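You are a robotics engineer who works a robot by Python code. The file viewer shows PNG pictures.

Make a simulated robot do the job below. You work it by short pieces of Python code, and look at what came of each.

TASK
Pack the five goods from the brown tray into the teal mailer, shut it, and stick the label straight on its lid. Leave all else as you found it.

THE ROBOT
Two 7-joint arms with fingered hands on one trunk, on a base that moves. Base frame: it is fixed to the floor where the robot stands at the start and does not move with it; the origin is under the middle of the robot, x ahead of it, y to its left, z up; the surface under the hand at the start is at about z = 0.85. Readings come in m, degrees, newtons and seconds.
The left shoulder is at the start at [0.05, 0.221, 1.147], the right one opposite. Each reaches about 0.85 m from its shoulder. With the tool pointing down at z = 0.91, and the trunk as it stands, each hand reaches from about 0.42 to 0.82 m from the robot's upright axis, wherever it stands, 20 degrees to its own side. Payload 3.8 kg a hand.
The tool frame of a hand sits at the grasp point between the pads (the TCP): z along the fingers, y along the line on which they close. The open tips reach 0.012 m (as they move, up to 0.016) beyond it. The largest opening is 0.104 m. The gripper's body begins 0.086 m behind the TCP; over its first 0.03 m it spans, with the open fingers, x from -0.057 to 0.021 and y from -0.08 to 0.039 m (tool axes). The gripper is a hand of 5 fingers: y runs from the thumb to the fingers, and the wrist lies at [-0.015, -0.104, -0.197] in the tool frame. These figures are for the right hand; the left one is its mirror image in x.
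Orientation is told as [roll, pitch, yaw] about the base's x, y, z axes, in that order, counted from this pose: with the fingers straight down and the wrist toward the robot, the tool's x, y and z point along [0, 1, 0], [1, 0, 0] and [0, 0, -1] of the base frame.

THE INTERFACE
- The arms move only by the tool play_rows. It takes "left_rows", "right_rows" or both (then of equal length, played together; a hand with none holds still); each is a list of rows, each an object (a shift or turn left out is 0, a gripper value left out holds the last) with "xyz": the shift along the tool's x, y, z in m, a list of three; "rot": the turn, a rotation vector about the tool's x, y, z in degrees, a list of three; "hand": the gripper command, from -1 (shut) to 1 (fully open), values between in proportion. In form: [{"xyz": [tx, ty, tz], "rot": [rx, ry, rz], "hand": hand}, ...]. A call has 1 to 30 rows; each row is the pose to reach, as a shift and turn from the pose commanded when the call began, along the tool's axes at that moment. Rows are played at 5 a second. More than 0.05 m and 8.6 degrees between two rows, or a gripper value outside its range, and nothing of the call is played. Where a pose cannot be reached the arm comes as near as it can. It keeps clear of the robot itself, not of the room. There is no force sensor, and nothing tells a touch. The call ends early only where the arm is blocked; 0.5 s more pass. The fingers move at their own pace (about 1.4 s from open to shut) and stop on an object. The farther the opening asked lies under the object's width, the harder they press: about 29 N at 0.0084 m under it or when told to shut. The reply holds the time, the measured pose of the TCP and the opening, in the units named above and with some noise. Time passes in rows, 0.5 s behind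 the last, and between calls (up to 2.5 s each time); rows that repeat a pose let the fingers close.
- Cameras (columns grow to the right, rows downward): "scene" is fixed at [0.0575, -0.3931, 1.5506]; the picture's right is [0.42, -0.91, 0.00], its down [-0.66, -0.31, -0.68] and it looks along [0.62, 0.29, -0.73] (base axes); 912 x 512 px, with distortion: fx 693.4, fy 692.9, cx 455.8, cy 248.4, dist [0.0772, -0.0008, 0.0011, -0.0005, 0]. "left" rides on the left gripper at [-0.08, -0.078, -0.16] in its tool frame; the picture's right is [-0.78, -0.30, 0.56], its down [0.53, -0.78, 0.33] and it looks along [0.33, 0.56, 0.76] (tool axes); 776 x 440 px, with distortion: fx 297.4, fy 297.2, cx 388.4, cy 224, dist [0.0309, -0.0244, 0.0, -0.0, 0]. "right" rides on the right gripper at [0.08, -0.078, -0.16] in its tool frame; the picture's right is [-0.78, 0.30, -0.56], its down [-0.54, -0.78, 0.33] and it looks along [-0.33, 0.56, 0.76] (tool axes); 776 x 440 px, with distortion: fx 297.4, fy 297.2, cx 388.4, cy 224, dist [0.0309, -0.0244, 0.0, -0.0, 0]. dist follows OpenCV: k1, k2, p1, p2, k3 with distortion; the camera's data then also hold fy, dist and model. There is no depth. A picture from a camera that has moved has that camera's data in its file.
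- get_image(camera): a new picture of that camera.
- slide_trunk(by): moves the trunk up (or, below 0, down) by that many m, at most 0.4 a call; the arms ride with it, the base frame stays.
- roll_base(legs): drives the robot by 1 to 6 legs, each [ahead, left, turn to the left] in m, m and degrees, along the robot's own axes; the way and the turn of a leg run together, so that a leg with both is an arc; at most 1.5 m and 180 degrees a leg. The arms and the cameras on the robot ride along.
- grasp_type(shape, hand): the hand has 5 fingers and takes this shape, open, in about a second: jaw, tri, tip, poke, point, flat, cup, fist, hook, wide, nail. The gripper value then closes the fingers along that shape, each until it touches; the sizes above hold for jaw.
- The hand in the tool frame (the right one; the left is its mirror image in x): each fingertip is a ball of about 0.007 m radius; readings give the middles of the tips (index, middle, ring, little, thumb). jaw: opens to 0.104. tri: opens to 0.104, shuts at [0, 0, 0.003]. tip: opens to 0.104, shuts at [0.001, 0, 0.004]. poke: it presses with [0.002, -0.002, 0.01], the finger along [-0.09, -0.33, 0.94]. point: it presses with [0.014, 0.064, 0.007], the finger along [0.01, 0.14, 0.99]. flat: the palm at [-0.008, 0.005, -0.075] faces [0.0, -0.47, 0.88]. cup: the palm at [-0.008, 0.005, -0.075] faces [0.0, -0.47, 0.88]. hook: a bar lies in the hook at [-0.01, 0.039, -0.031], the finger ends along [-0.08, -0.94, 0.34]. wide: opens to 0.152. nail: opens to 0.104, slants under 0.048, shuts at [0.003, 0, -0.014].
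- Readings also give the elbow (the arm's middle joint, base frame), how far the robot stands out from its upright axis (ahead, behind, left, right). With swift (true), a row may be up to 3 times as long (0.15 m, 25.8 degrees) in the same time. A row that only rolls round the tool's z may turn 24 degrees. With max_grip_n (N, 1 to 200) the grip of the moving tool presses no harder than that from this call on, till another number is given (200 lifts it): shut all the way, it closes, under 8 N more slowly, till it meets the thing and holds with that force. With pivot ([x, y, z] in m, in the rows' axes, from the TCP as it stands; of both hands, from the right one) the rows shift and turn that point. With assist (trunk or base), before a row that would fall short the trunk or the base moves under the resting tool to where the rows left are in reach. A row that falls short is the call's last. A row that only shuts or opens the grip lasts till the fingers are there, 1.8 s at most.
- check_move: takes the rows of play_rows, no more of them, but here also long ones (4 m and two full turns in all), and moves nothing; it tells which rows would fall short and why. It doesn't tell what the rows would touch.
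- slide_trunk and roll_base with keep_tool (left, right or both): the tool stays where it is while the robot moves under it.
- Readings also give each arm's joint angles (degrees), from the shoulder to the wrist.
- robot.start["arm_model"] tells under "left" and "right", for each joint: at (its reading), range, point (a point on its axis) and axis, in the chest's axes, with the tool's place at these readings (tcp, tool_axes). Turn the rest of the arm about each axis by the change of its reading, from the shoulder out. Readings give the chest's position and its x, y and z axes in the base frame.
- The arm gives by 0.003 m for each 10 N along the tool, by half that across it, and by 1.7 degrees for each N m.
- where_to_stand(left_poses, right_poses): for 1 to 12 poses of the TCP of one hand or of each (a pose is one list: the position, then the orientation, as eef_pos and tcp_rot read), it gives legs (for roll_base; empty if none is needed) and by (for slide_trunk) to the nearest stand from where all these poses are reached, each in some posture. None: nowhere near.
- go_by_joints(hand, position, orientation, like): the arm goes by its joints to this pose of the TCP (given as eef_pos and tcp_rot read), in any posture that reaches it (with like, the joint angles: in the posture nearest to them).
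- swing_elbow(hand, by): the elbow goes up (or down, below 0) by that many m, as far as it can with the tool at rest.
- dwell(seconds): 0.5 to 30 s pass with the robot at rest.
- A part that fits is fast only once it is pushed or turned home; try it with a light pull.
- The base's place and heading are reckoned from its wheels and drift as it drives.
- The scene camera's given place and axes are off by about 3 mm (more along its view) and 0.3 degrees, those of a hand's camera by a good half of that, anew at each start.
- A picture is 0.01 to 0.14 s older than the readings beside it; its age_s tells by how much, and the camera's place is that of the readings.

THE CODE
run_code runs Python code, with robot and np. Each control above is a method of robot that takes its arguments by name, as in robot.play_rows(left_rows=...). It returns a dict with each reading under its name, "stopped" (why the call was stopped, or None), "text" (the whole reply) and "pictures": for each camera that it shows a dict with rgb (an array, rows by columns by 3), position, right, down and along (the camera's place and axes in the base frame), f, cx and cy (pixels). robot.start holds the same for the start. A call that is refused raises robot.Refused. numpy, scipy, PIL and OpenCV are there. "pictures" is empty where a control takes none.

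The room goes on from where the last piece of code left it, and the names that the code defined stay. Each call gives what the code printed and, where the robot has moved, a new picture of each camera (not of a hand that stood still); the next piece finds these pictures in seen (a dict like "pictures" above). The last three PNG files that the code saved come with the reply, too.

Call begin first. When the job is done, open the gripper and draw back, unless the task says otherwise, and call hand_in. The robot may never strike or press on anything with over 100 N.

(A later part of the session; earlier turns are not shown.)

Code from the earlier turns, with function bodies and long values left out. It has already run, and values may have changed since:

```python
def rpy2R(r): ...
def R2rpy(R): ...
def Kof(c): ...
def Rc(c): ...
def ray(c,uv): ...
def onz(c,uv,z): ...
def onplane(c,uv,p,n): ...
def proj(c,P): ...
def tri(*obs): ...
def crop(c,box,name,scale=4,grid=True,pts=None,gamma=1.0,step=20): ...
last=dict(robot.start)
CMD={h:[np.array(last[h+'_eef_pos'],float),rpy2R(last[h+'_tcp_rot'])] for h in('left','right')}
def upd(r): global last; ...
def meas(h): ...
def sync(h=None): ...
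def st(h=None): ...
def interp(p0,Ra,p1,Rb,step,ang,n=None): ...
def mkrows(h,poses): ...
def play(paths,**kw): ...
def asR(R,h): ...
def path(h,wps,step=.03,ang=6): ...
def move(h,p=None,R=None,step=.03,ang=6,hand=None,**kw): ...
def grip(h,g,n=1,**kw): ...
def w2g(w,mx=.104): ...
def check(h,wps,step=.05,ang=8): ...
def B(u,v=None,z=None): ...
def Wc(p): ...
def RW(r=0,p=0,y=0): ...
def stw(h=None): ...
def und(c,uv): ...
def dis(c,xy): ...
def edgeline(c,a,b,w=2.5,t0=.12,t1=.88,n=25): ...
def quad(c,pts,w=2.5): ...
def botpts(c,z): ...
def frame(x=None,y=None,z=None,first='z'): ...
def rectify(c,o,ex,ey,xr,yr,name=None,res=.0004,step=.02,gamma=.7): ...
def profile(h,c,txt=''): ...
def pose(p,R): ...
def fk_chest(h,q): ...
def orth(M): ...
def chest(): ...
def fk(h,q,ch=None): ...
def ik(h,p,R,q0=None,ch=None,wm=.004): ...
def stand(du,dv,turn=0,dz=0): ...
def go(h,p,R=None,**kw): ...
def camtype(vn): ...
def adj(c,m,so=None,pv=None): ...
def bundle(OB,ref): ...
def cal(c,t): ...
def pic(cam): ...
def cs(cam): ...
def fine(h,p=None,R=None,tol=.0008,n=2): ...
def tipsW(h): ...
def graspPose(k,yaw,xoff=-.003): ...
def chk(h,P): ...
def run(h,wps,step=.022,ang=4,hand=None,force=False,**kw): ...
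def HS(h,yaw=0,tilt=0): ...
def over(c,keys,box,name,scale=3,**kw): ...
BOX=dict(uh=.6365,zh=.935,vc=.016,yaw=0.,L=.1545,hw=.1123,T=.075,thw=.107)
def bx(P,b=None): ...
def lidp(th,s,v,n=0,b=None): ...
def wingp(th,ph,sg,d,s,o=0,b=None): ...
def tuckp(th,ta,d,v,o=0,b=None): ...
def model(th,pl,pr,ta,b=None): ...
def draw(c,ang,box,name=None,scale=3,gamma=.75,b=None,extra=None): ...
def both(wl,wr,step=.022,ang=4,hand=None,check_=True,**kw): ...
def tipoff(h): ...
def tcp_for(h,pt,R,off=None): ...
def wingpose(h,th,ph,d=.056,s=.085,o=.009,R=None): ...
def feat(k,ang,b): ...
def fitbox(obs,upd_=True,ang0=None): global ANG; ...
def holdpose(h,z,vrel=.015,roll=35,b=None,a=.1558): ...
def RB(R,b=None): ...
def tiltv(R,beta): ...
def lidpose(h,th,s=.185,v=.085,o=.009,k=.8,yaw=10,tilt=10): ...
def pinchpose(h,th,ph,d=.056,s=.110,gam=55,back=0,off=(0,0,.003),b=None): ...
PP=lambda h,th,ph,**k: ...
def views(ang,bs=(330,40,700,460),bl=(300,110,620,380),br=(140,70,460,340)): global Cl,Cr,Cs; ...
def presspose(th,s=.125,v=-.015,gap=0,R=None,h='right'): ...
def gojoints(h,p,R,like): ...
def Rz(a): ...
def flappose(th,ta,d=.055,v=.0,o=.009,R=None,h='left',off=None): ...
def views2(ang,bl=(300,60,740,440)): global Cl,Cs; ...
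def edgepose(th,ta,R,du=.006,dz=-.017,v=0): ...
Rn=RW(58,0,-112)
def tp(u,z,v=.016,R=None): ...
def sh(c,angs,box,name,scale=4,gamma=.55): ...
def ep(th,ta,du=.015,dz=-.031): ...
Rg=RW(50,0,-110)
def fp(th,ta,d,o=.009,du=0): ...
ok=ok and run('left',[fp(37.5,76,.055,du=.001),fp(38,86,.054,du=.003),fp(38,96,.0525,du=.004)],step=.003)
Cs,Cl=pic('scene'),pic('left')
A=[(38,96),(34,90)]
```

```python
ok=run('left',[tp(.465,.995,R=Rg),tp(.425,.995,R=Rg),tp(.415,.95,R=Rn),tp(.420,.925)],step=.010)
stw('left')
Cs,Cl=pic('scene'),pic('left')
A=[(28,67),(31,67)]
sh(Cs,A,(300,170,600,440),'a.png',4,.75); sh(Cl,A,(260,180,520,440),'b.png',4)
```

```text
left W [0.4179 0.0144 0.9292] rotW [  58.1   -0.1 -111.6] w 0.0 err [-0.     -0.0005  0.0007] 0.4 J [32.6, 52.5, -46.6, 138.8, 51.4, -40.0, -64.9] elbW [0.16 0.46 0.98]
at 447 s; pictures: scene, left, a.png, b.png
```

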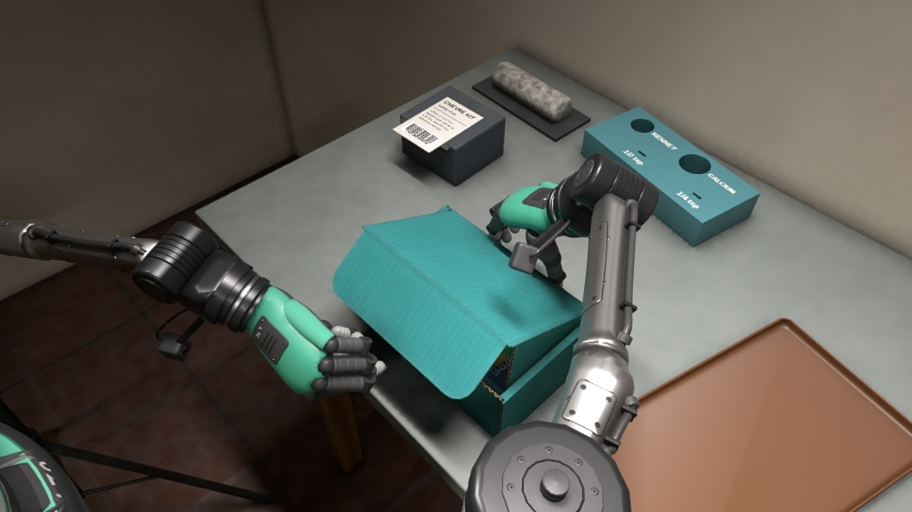

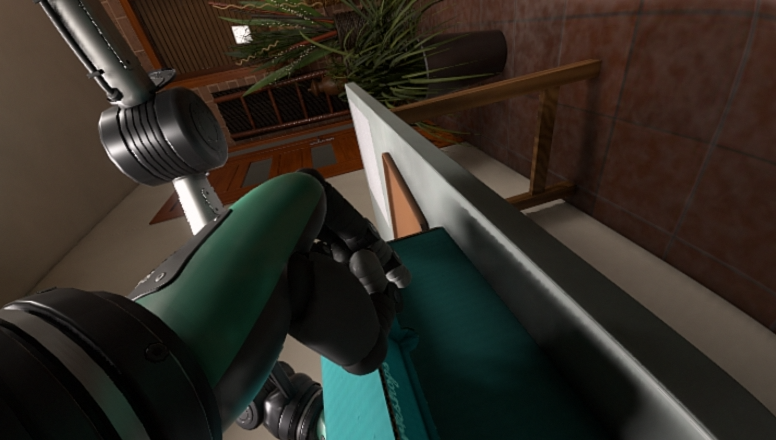

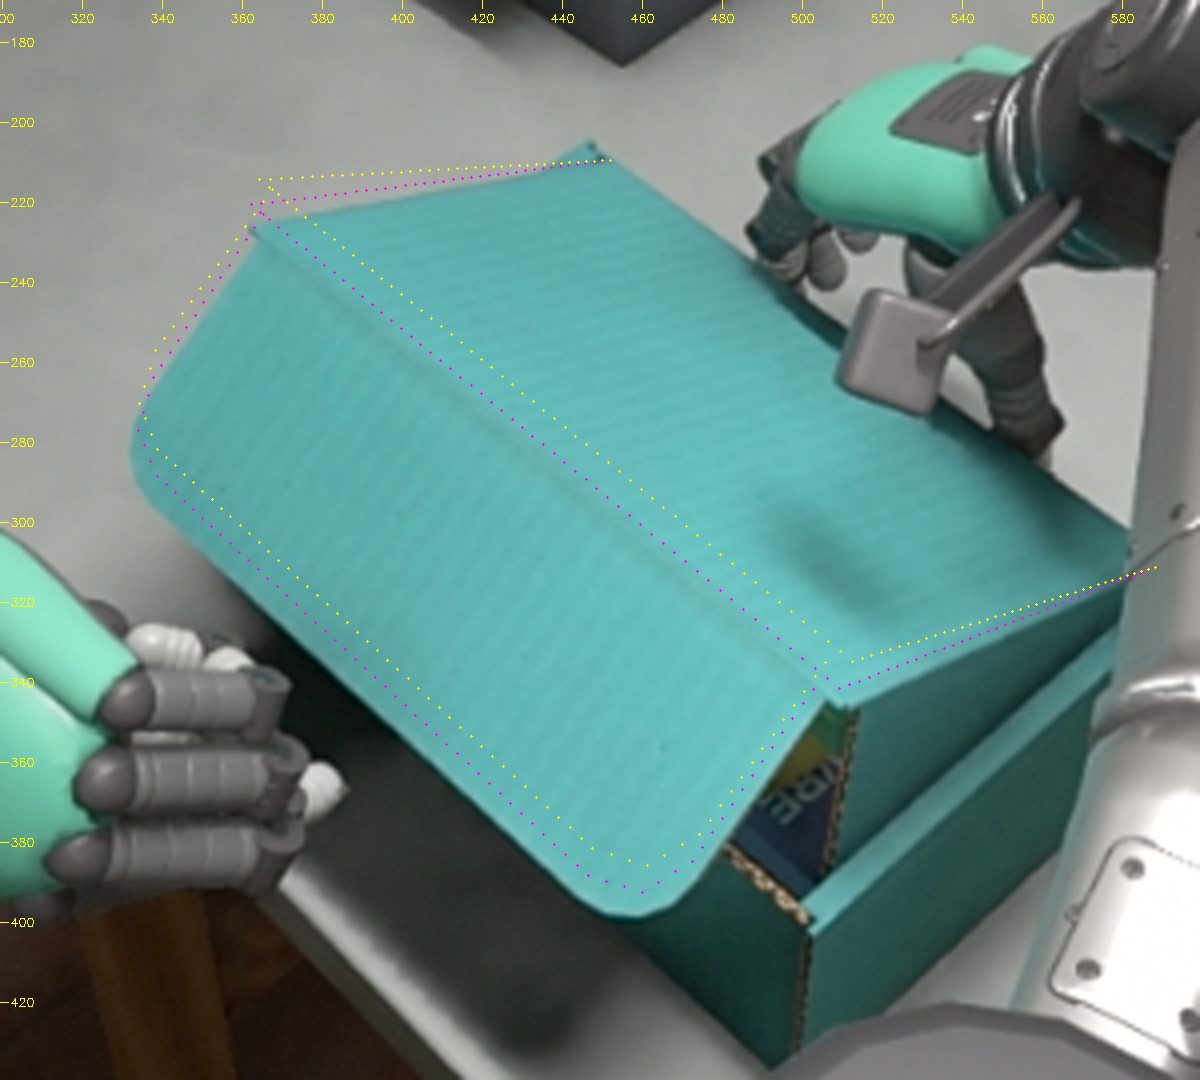

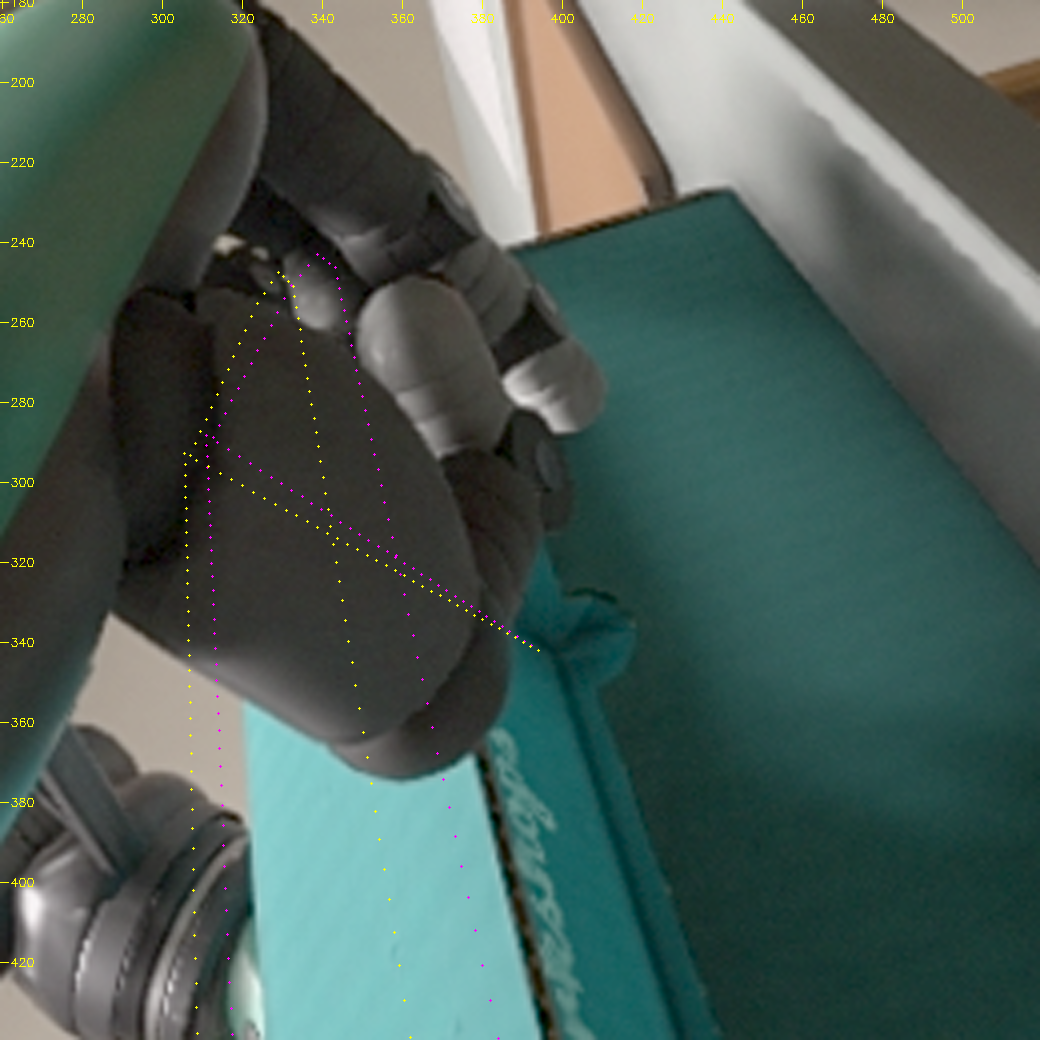

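```python
ok=run('left',[ep(25.5,66,du=.004,dz=-.032),ep(25.5,66,dz=-.032),ep(30,68),ep(35,74),ep(40,88),ep(41.5,96)],step=.004)
stw('left'); print(tipsW('left')[0])
Cs,Cl=pic('scene'),pic('left')
A=[(42.5,94),(38,90)]
sh(Cs,A,(300,170,600,440),'a.png',4,.75); sh(Cl,A,(260,180,520,440),'b.png',4)
```

```text
left W [0.4899 0.0158 0.9505] rotW [  58.2   -0.2 -111.5] w 0.0 err [ 0.0002 -0.0001  0.0017] 0.6 J [43.7, 47.0, -47.1, 126.1, 64.2, -42.1, -73.3] elbW [0.2  0.43 0.99]
[0.4919 0.014  0.947 ]
at 453 s; pictures: scene, left, a.png, b.png
```

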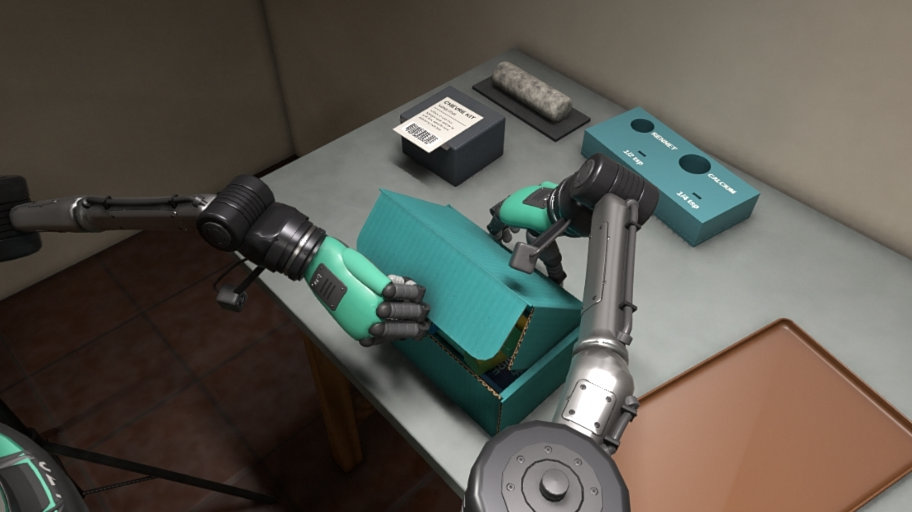

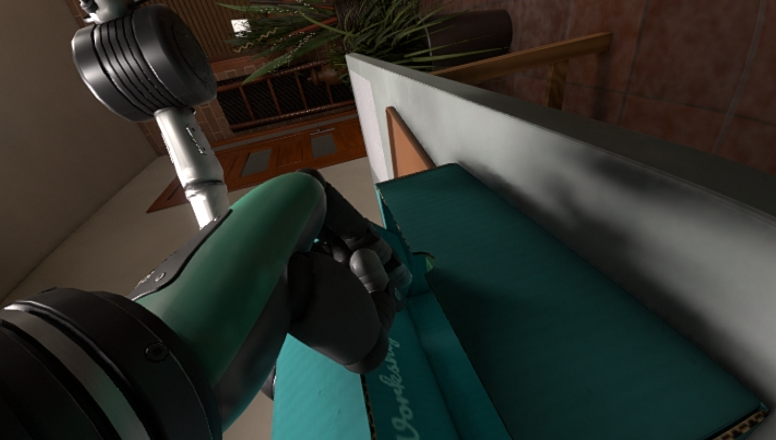

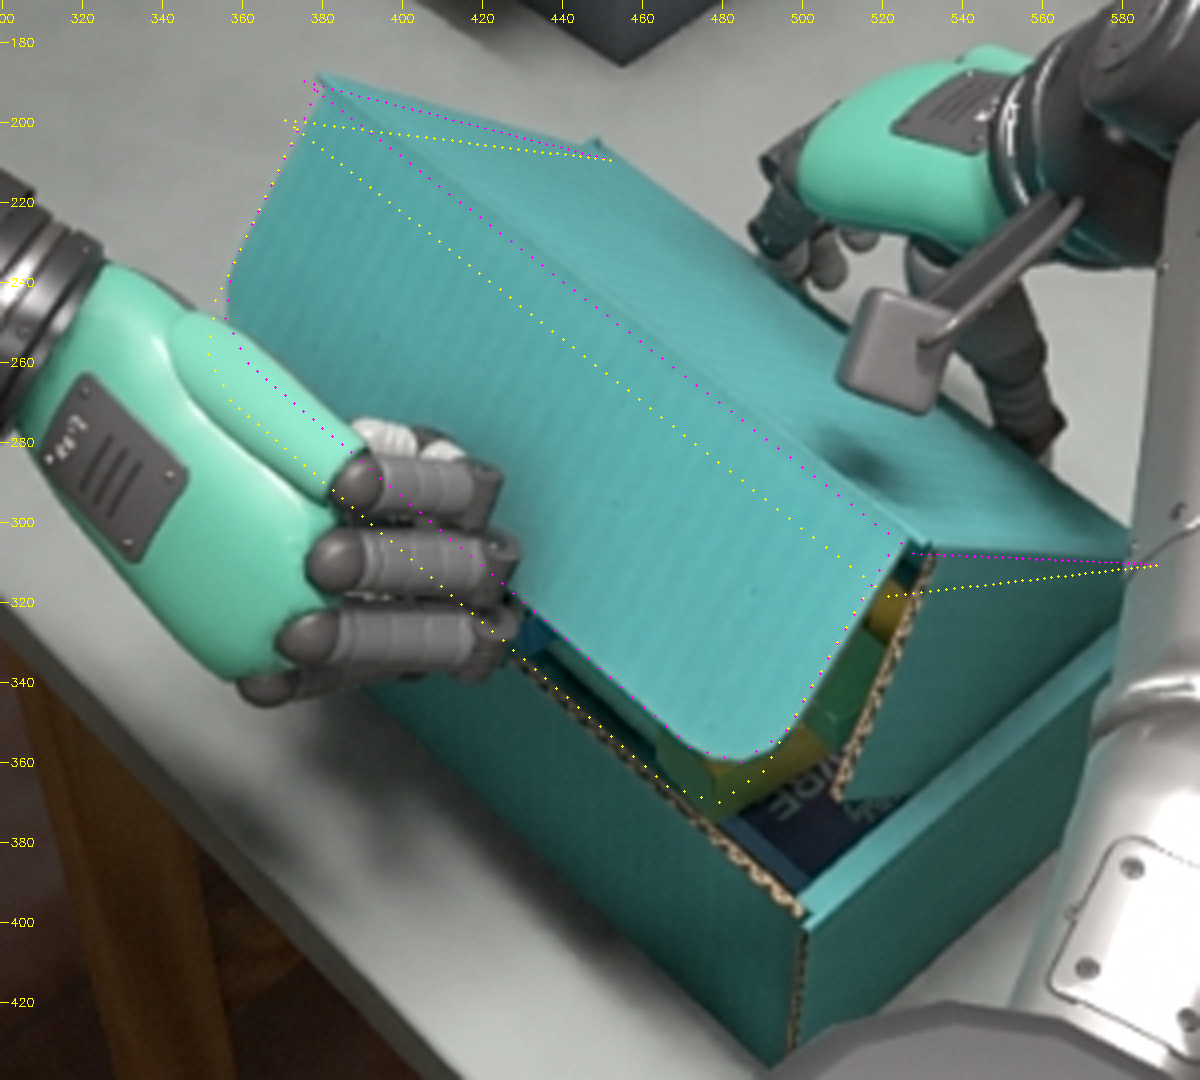

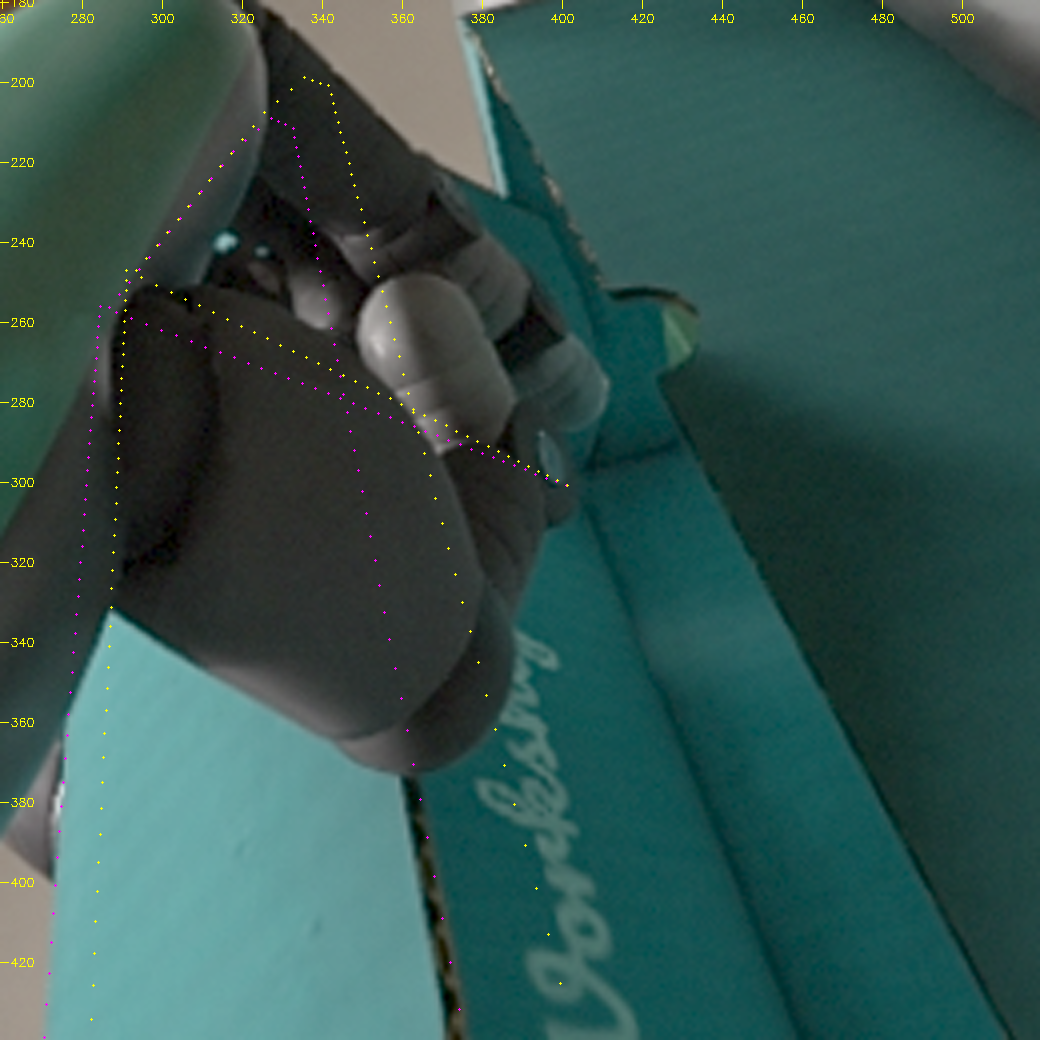

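```python
ok=run('left',[ep(42.5,103),ep(43,110)],step=.003)
stw('left'); print(tipsW('left')[0])
Cs=pic('scene')
sh(Cs,[(44.5,108),(44,104)],(300,150,600,420),'c.png',4,.75)
ok=run('left',[ep(42.5,100),ep(42,90),ep(41.5,80),ep(41,74),ep(41,74,du=-.012)],step=.005)
stw('left')
Cs,Cl=pic('scene'),pic('left')
A=[(42,76),(40,72)]
sh(Cs,A,(300,170,600,440),'a.png',4,.75); sh(Cl,A,(260,180,520,440),'b.png',4)
```

```text
left W [0.5056 0.0155 0.9451] rotW [  58.1   -0.2 -111.6] w 0.0 err [-0.0011 -0.0006  0.0013] 0.5 J [45.1, 45.4, -47.8, 122.3, 66.4, -41.7, -76.6] elbW [0.21 0.43 0.98]
[0.5076 0.0138 0.9415]
left W [0.442  0.0154 0.9706] rotW [  58.2   -0.1 -111.7] w 0.0 err [-0.0005 -0.0002  0.0026] 0.4 J [41.2, 50.8, -45.1, 136.4, 59.1, -44.4, -64.7] elbW [0.19 0.45 0.99]
at 458 s; pictures: scene, left, c.png, a.png, b.png
```

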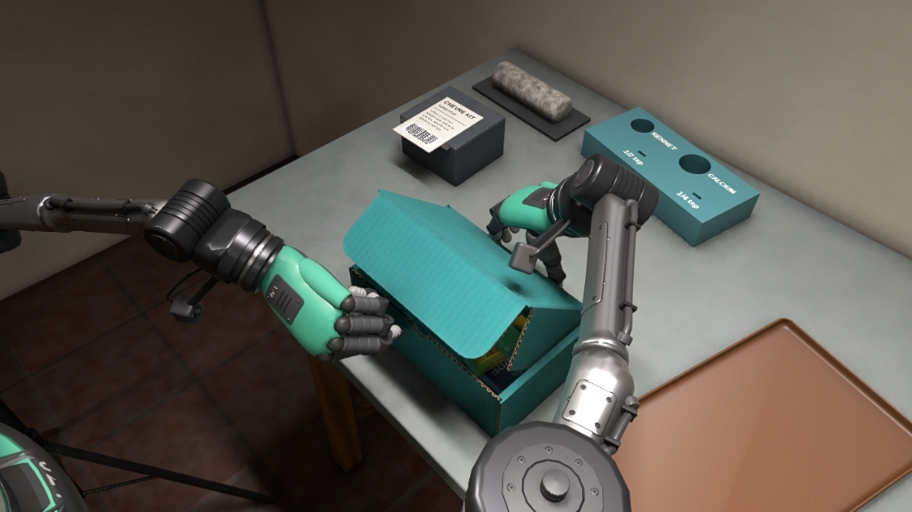

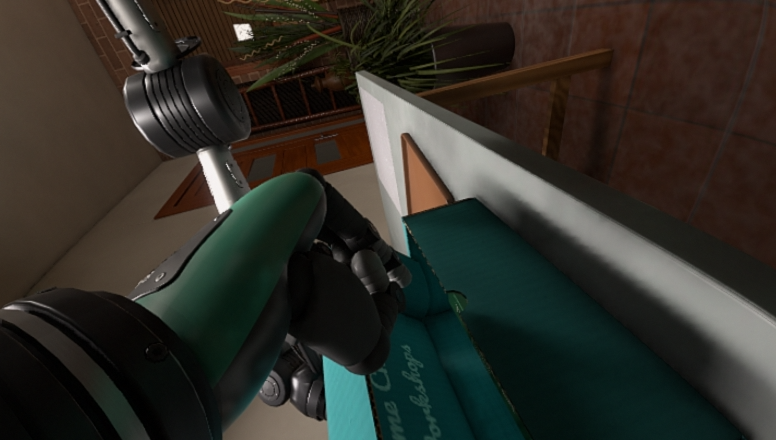

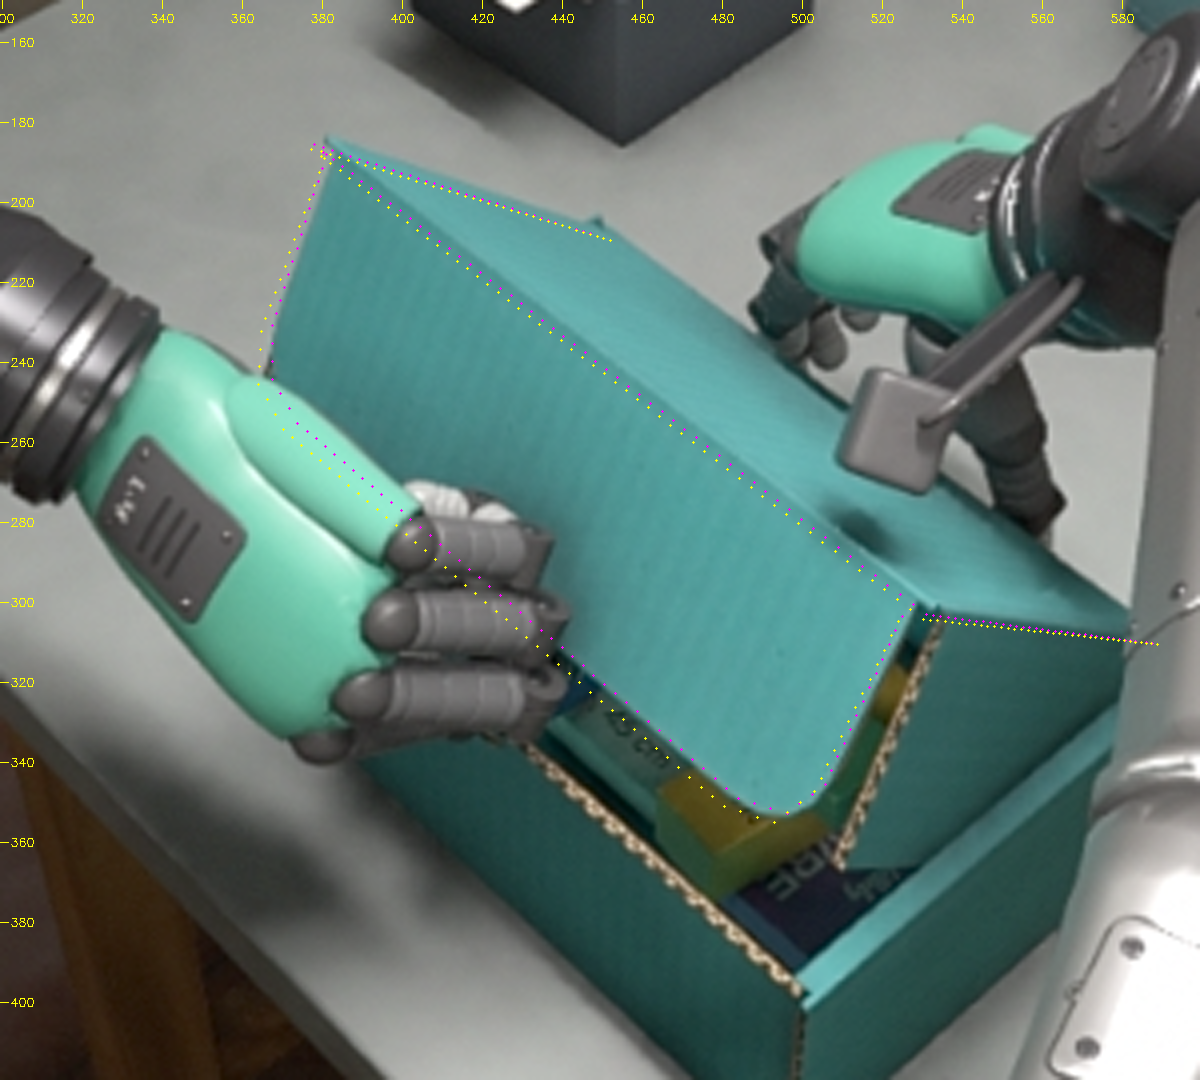

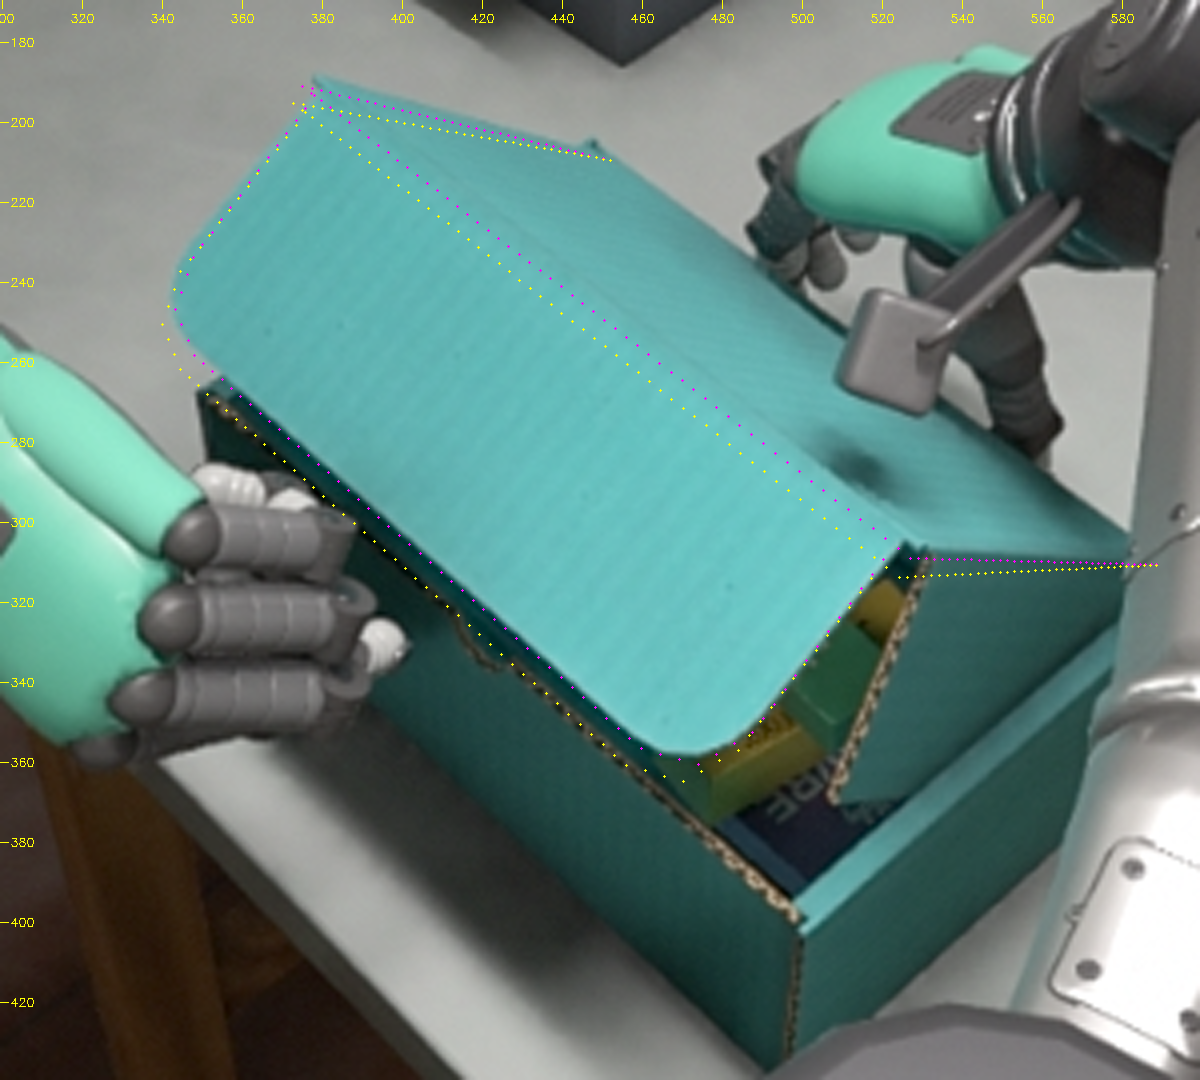

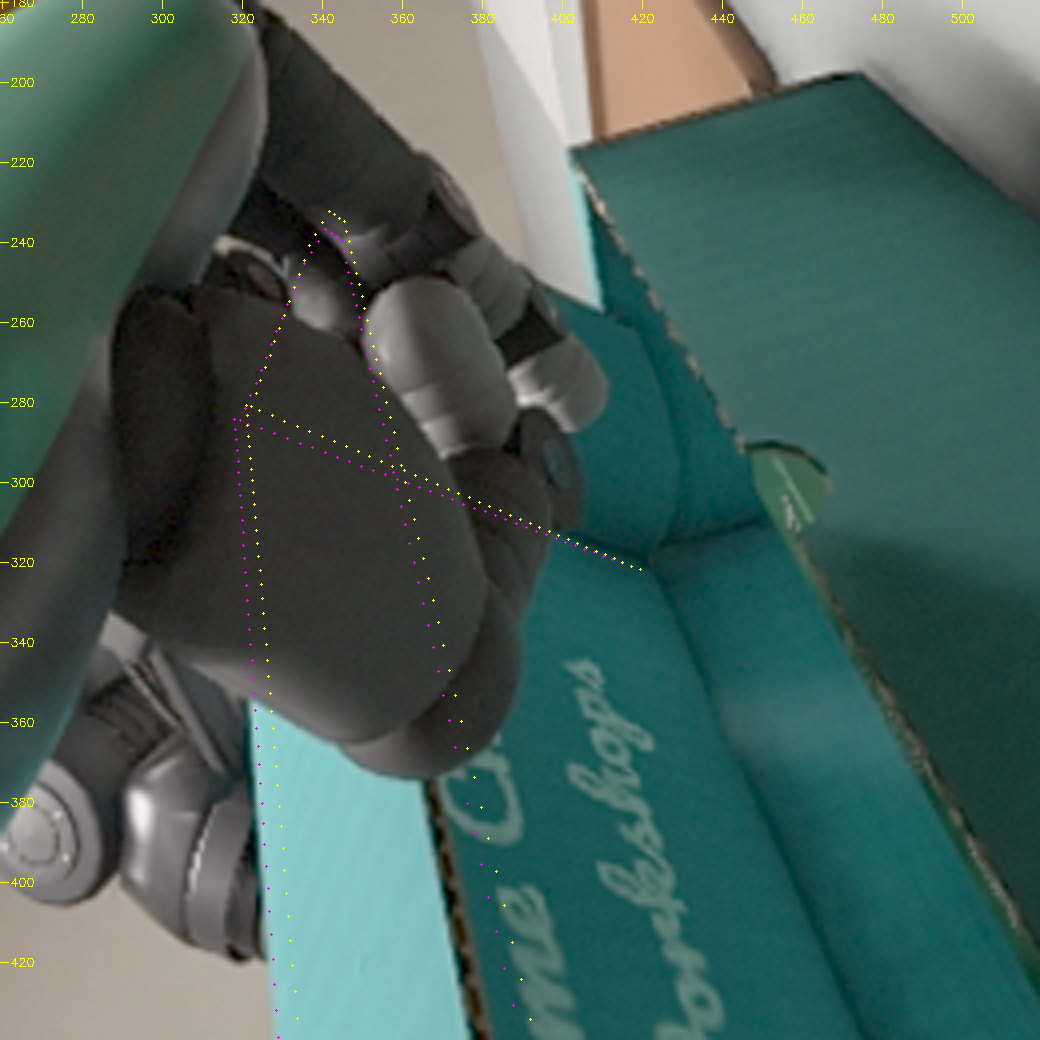

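```python
BOX.update(uh=.6355)
ok=run('left',[tp(.432,1.0),tp(.445,1.04,R=Rg),fp(43,74.5,.033,o=.02),fp(43,74.5,.033,o=.009)],step=.012)
ok=ok and run('left',[fp(42,80,.033,o=.008),fp(41,88,.032,o=.007,du=.001),fp(40,95,.031,o=.007,du=.002)],step=.0025)
stw('left'); print(tipsW('left')[0],last['left_fingertips'][0])
Cs,Cl=pic('scene'),pic('left')
A=[(40,93),(35,84)]
sh(Cs,A,(300,170,600,440),'a.png',4,.75); sh(Cl,A,(300,140,660,440),'b.png',3)
```

```text
left W [0.4929 0.0148 1.0201] rotW [  50.2   -0.3 -109.9] w 0.0 err [-0.0012 -0.001   0.0035] 0.4 J [56.5, 41.6, -43.6, 124.2, 71.2, -59.0, -62.8] elbW [0.25 0.42 1.01]
[0.4939 0.0136 1.0169] [-0.0016, 0.0008, 0.0031]
at 463 s; pictures: scene, left, a.png, b.png
```

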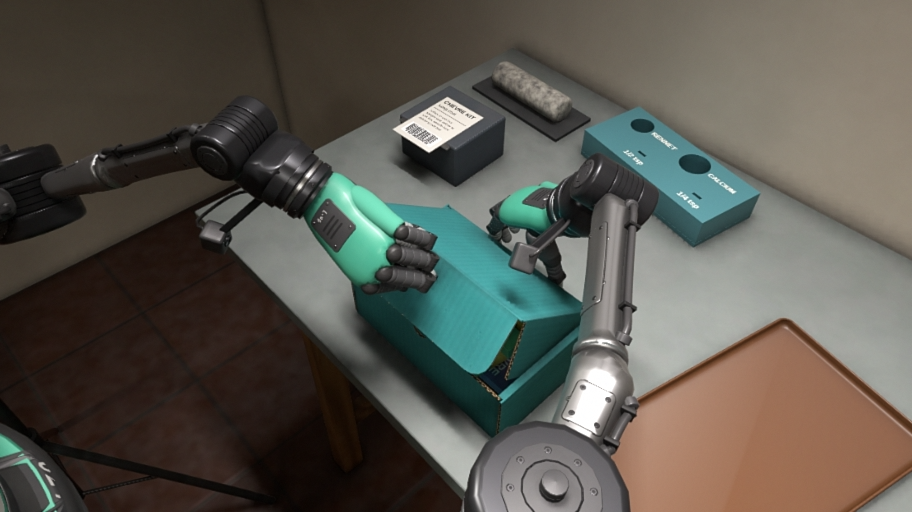

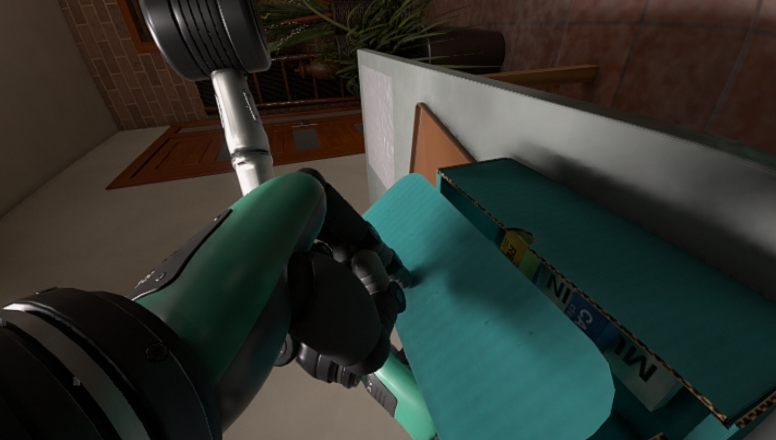

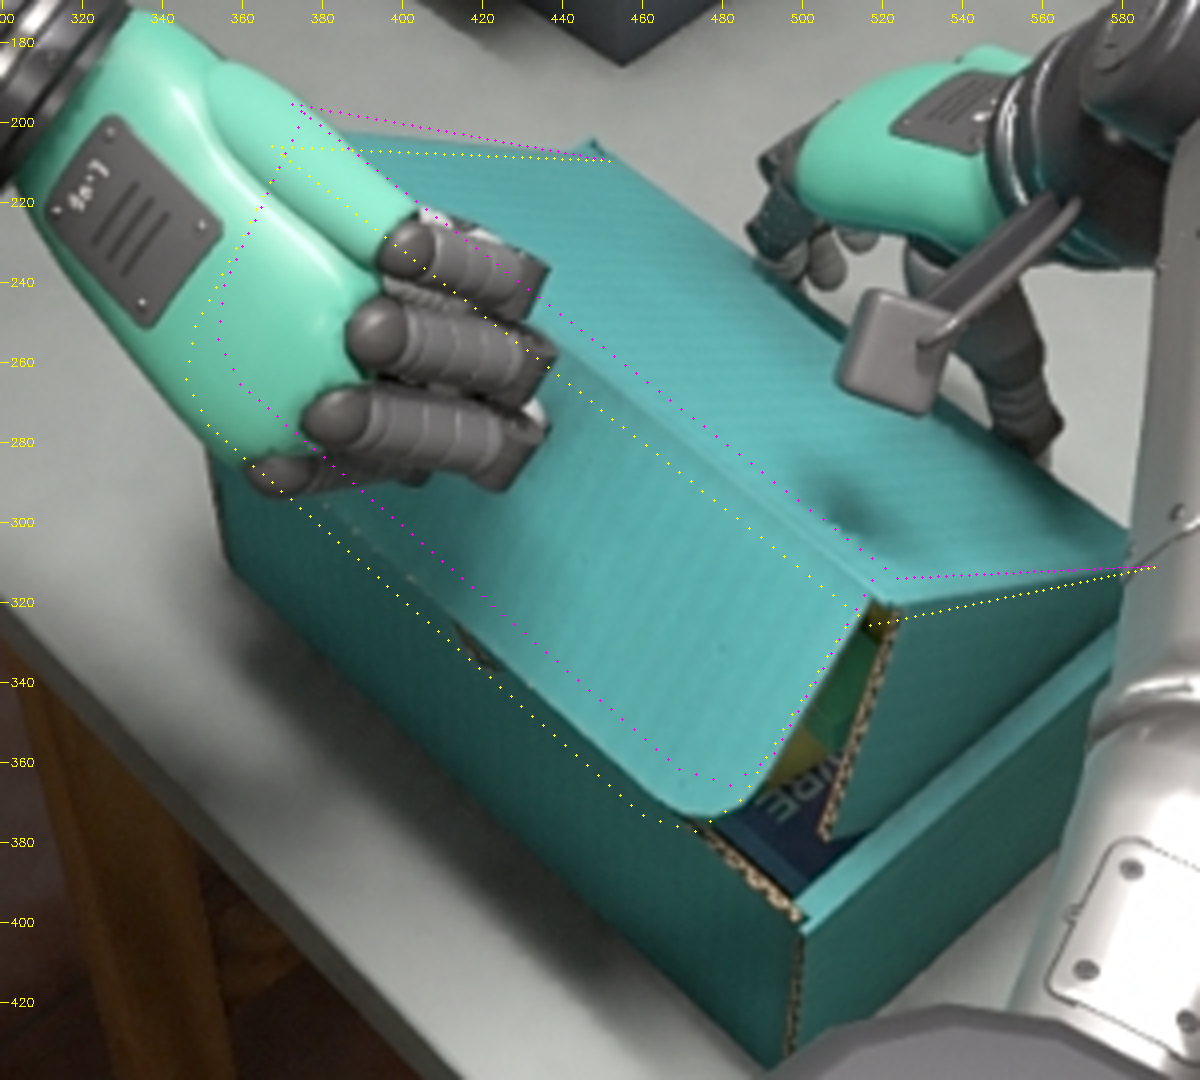

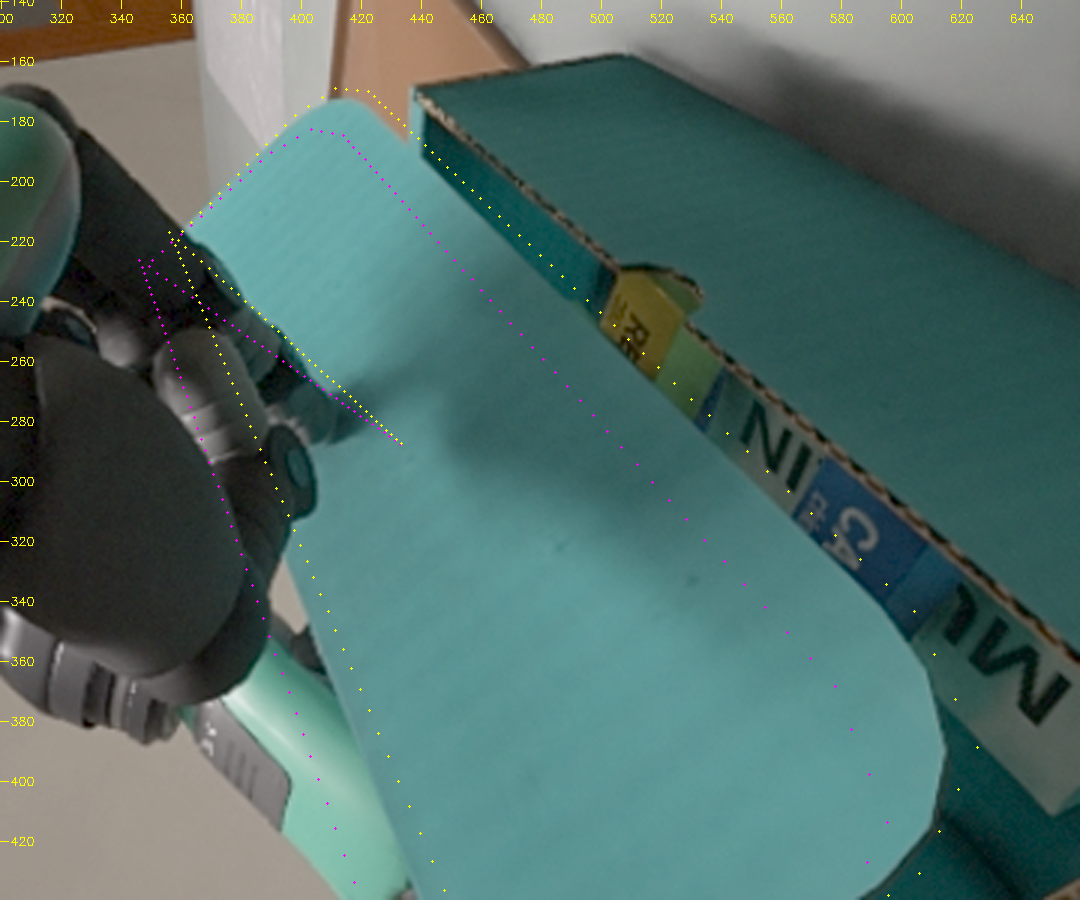

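```python
def nud(du,dz,step=.002,h='left'):
    return run(h,[(Wc(CMD[h][0])+[du,0,dz],CMD[h][1])],step=step)
nud(.0056,-.0025)
stw(); print(tipsW('left')[0],last['left_fingertips'][0])
Cs,Cl=pic('scene'),pic('left')
A=[(37,98),(37,92)]
sh(Cs,A,(300,170,600,440),'a.png',4,.75); sh(Cl,A,(300,140,660,440),'b.png',3)
```

```text
left W [0.4963 0.0152 1.0161] rotW [  50.3   -0.3 -110. ] w 0.0 err [-0.0034 -0.0006  0.002 ] 0.4 J [56.4, 41.3, -43.8, 123.3, 71.5, -58.6, -63.7] elbW [0.24 0.41 1.01]
right W [0.6535 0.0181 0.9139] rotW [-7.8 -0.4 88.2] w 0.0849 err [0.0005 0.0001 0.0009] 0.5 J [92.9, 15.0, -86.7, 49.6, 113.3, -61.6, -63.4] elbW [ 0.35 -0.25  1.12]
[0.4975 0.0176 1.0127] [-0.0024, -0.0026, 0.0024]
at 464 s; pictures: scene, left, a.png, b.png
```

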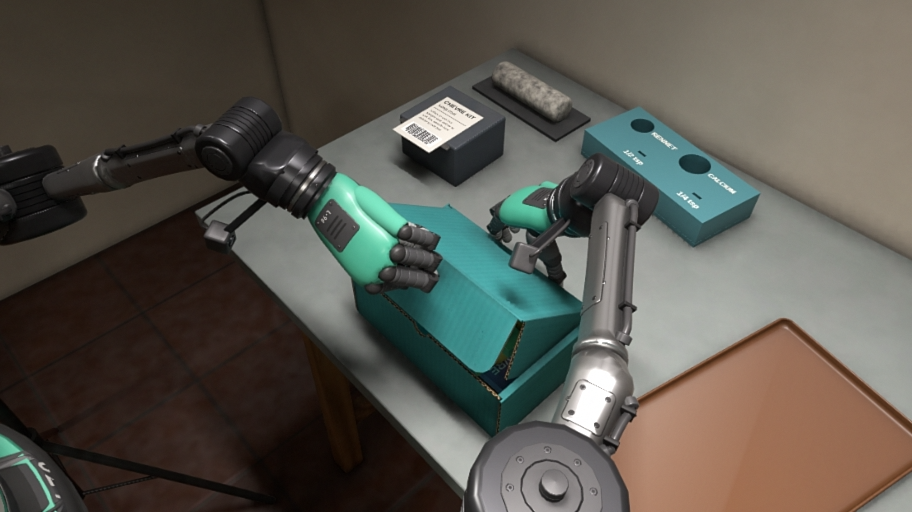

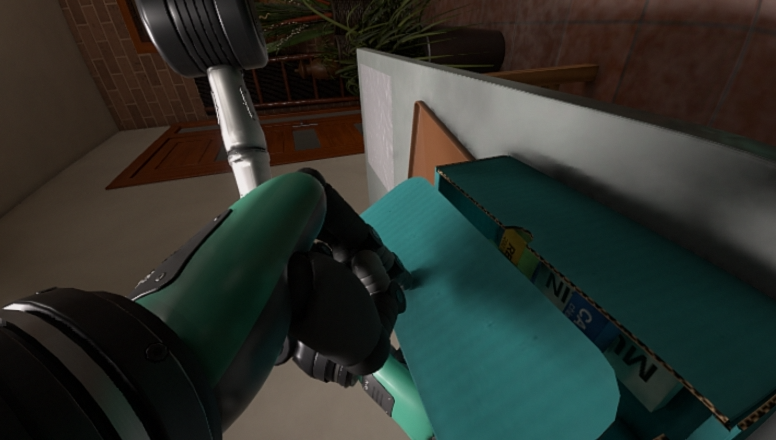

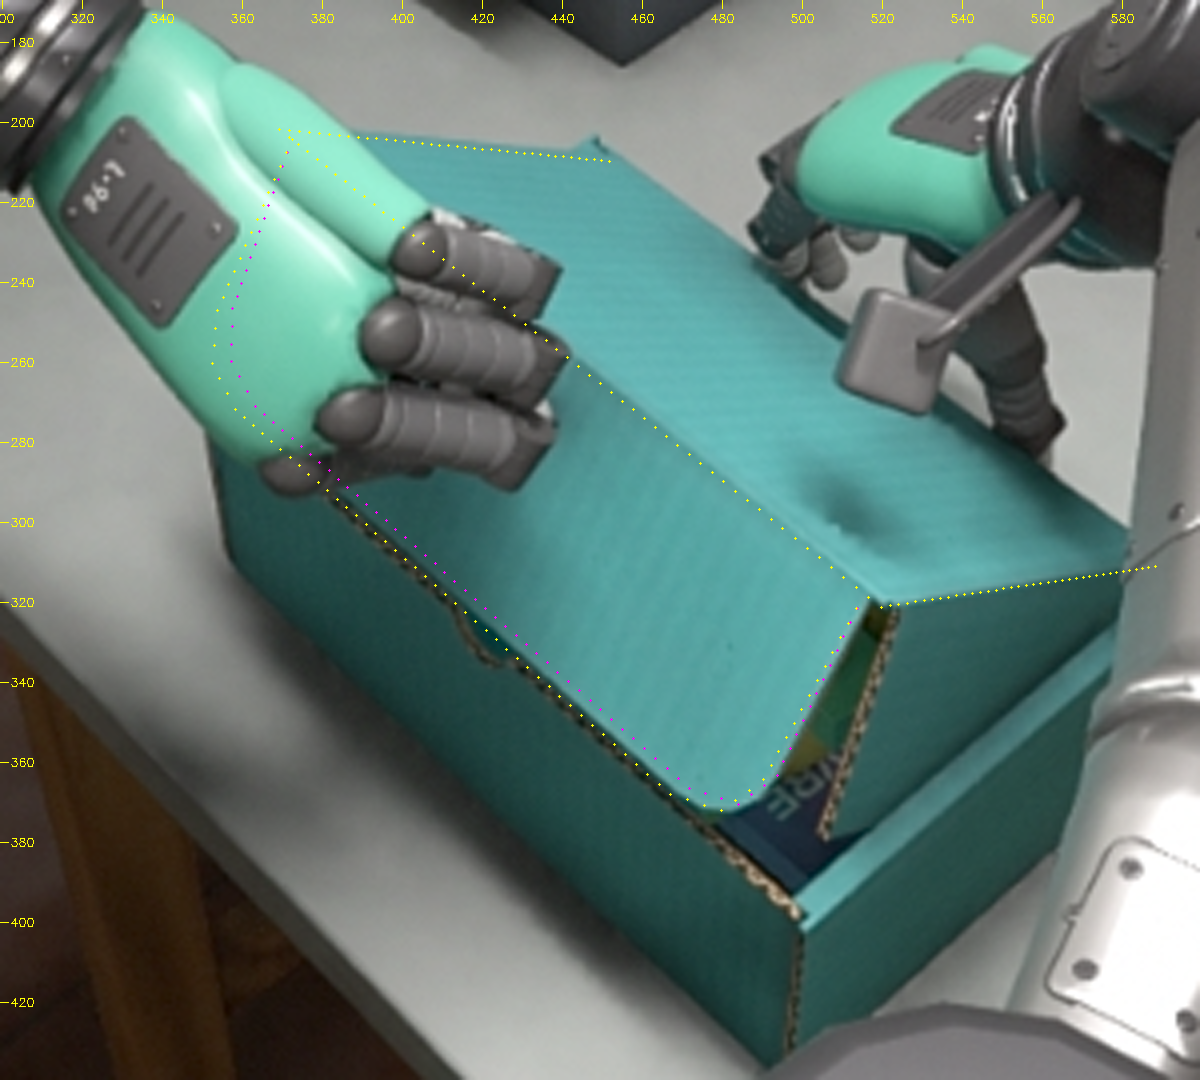

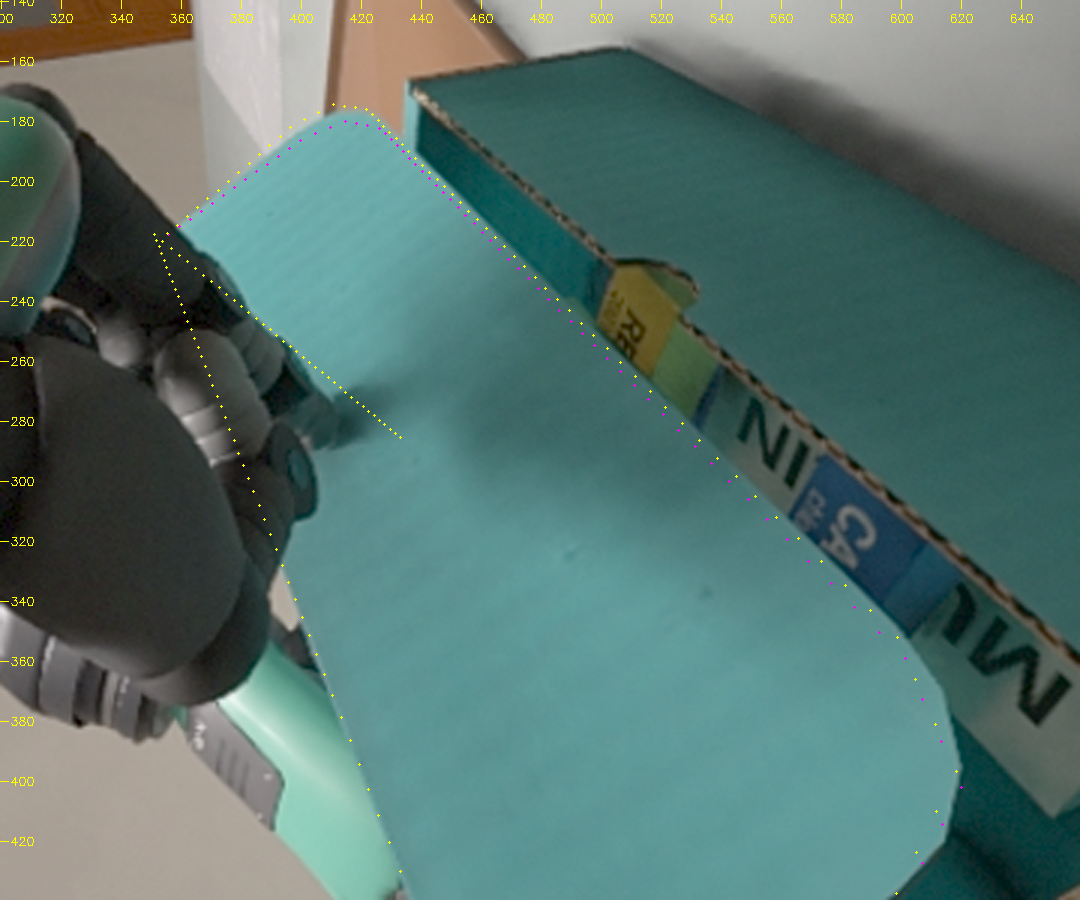

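```python
nud(.0062,-.0034)
stw(); print(tipsW('left')[0],last['left_fingertips'][0])
Cs,Cl=pic('scene'),pic('left')
A=[(36.5,106),(36.5,100)]
sh(Cs,A,(300,170,600,440),'a.png',4,.75); sh(Cl,A,(300,140,660,440),'b.png',3)
```

```text
left W [0.5016 0.015  1.0149] rotW [  50.5   -0.4 -110.1] w 0.0 err [-0.0043 -0.0009  0.0042] 0.6 J [56.5, 40.9, -43.9, 122.2, 71.7, -58.3, -64.8] elbW [0.25 0.41 1.01]
right W [0.6549 0.0177 0.9141] rotW [-7.8 -0.3 88.2] w 0.0852 err [ 0.0019 -0.0003  0.0011] 0.4 J [92.9, 14.8, -86.6, 49.0, 113.4, -61.8, -63.7] elbW [ 0.35 -0.25  1.12]
[0.5026 0.0141 1.0115] [-0.0018, 0.0005, 0.0031]
at 466 s; pictures: scene, left, a.png, b.png
```

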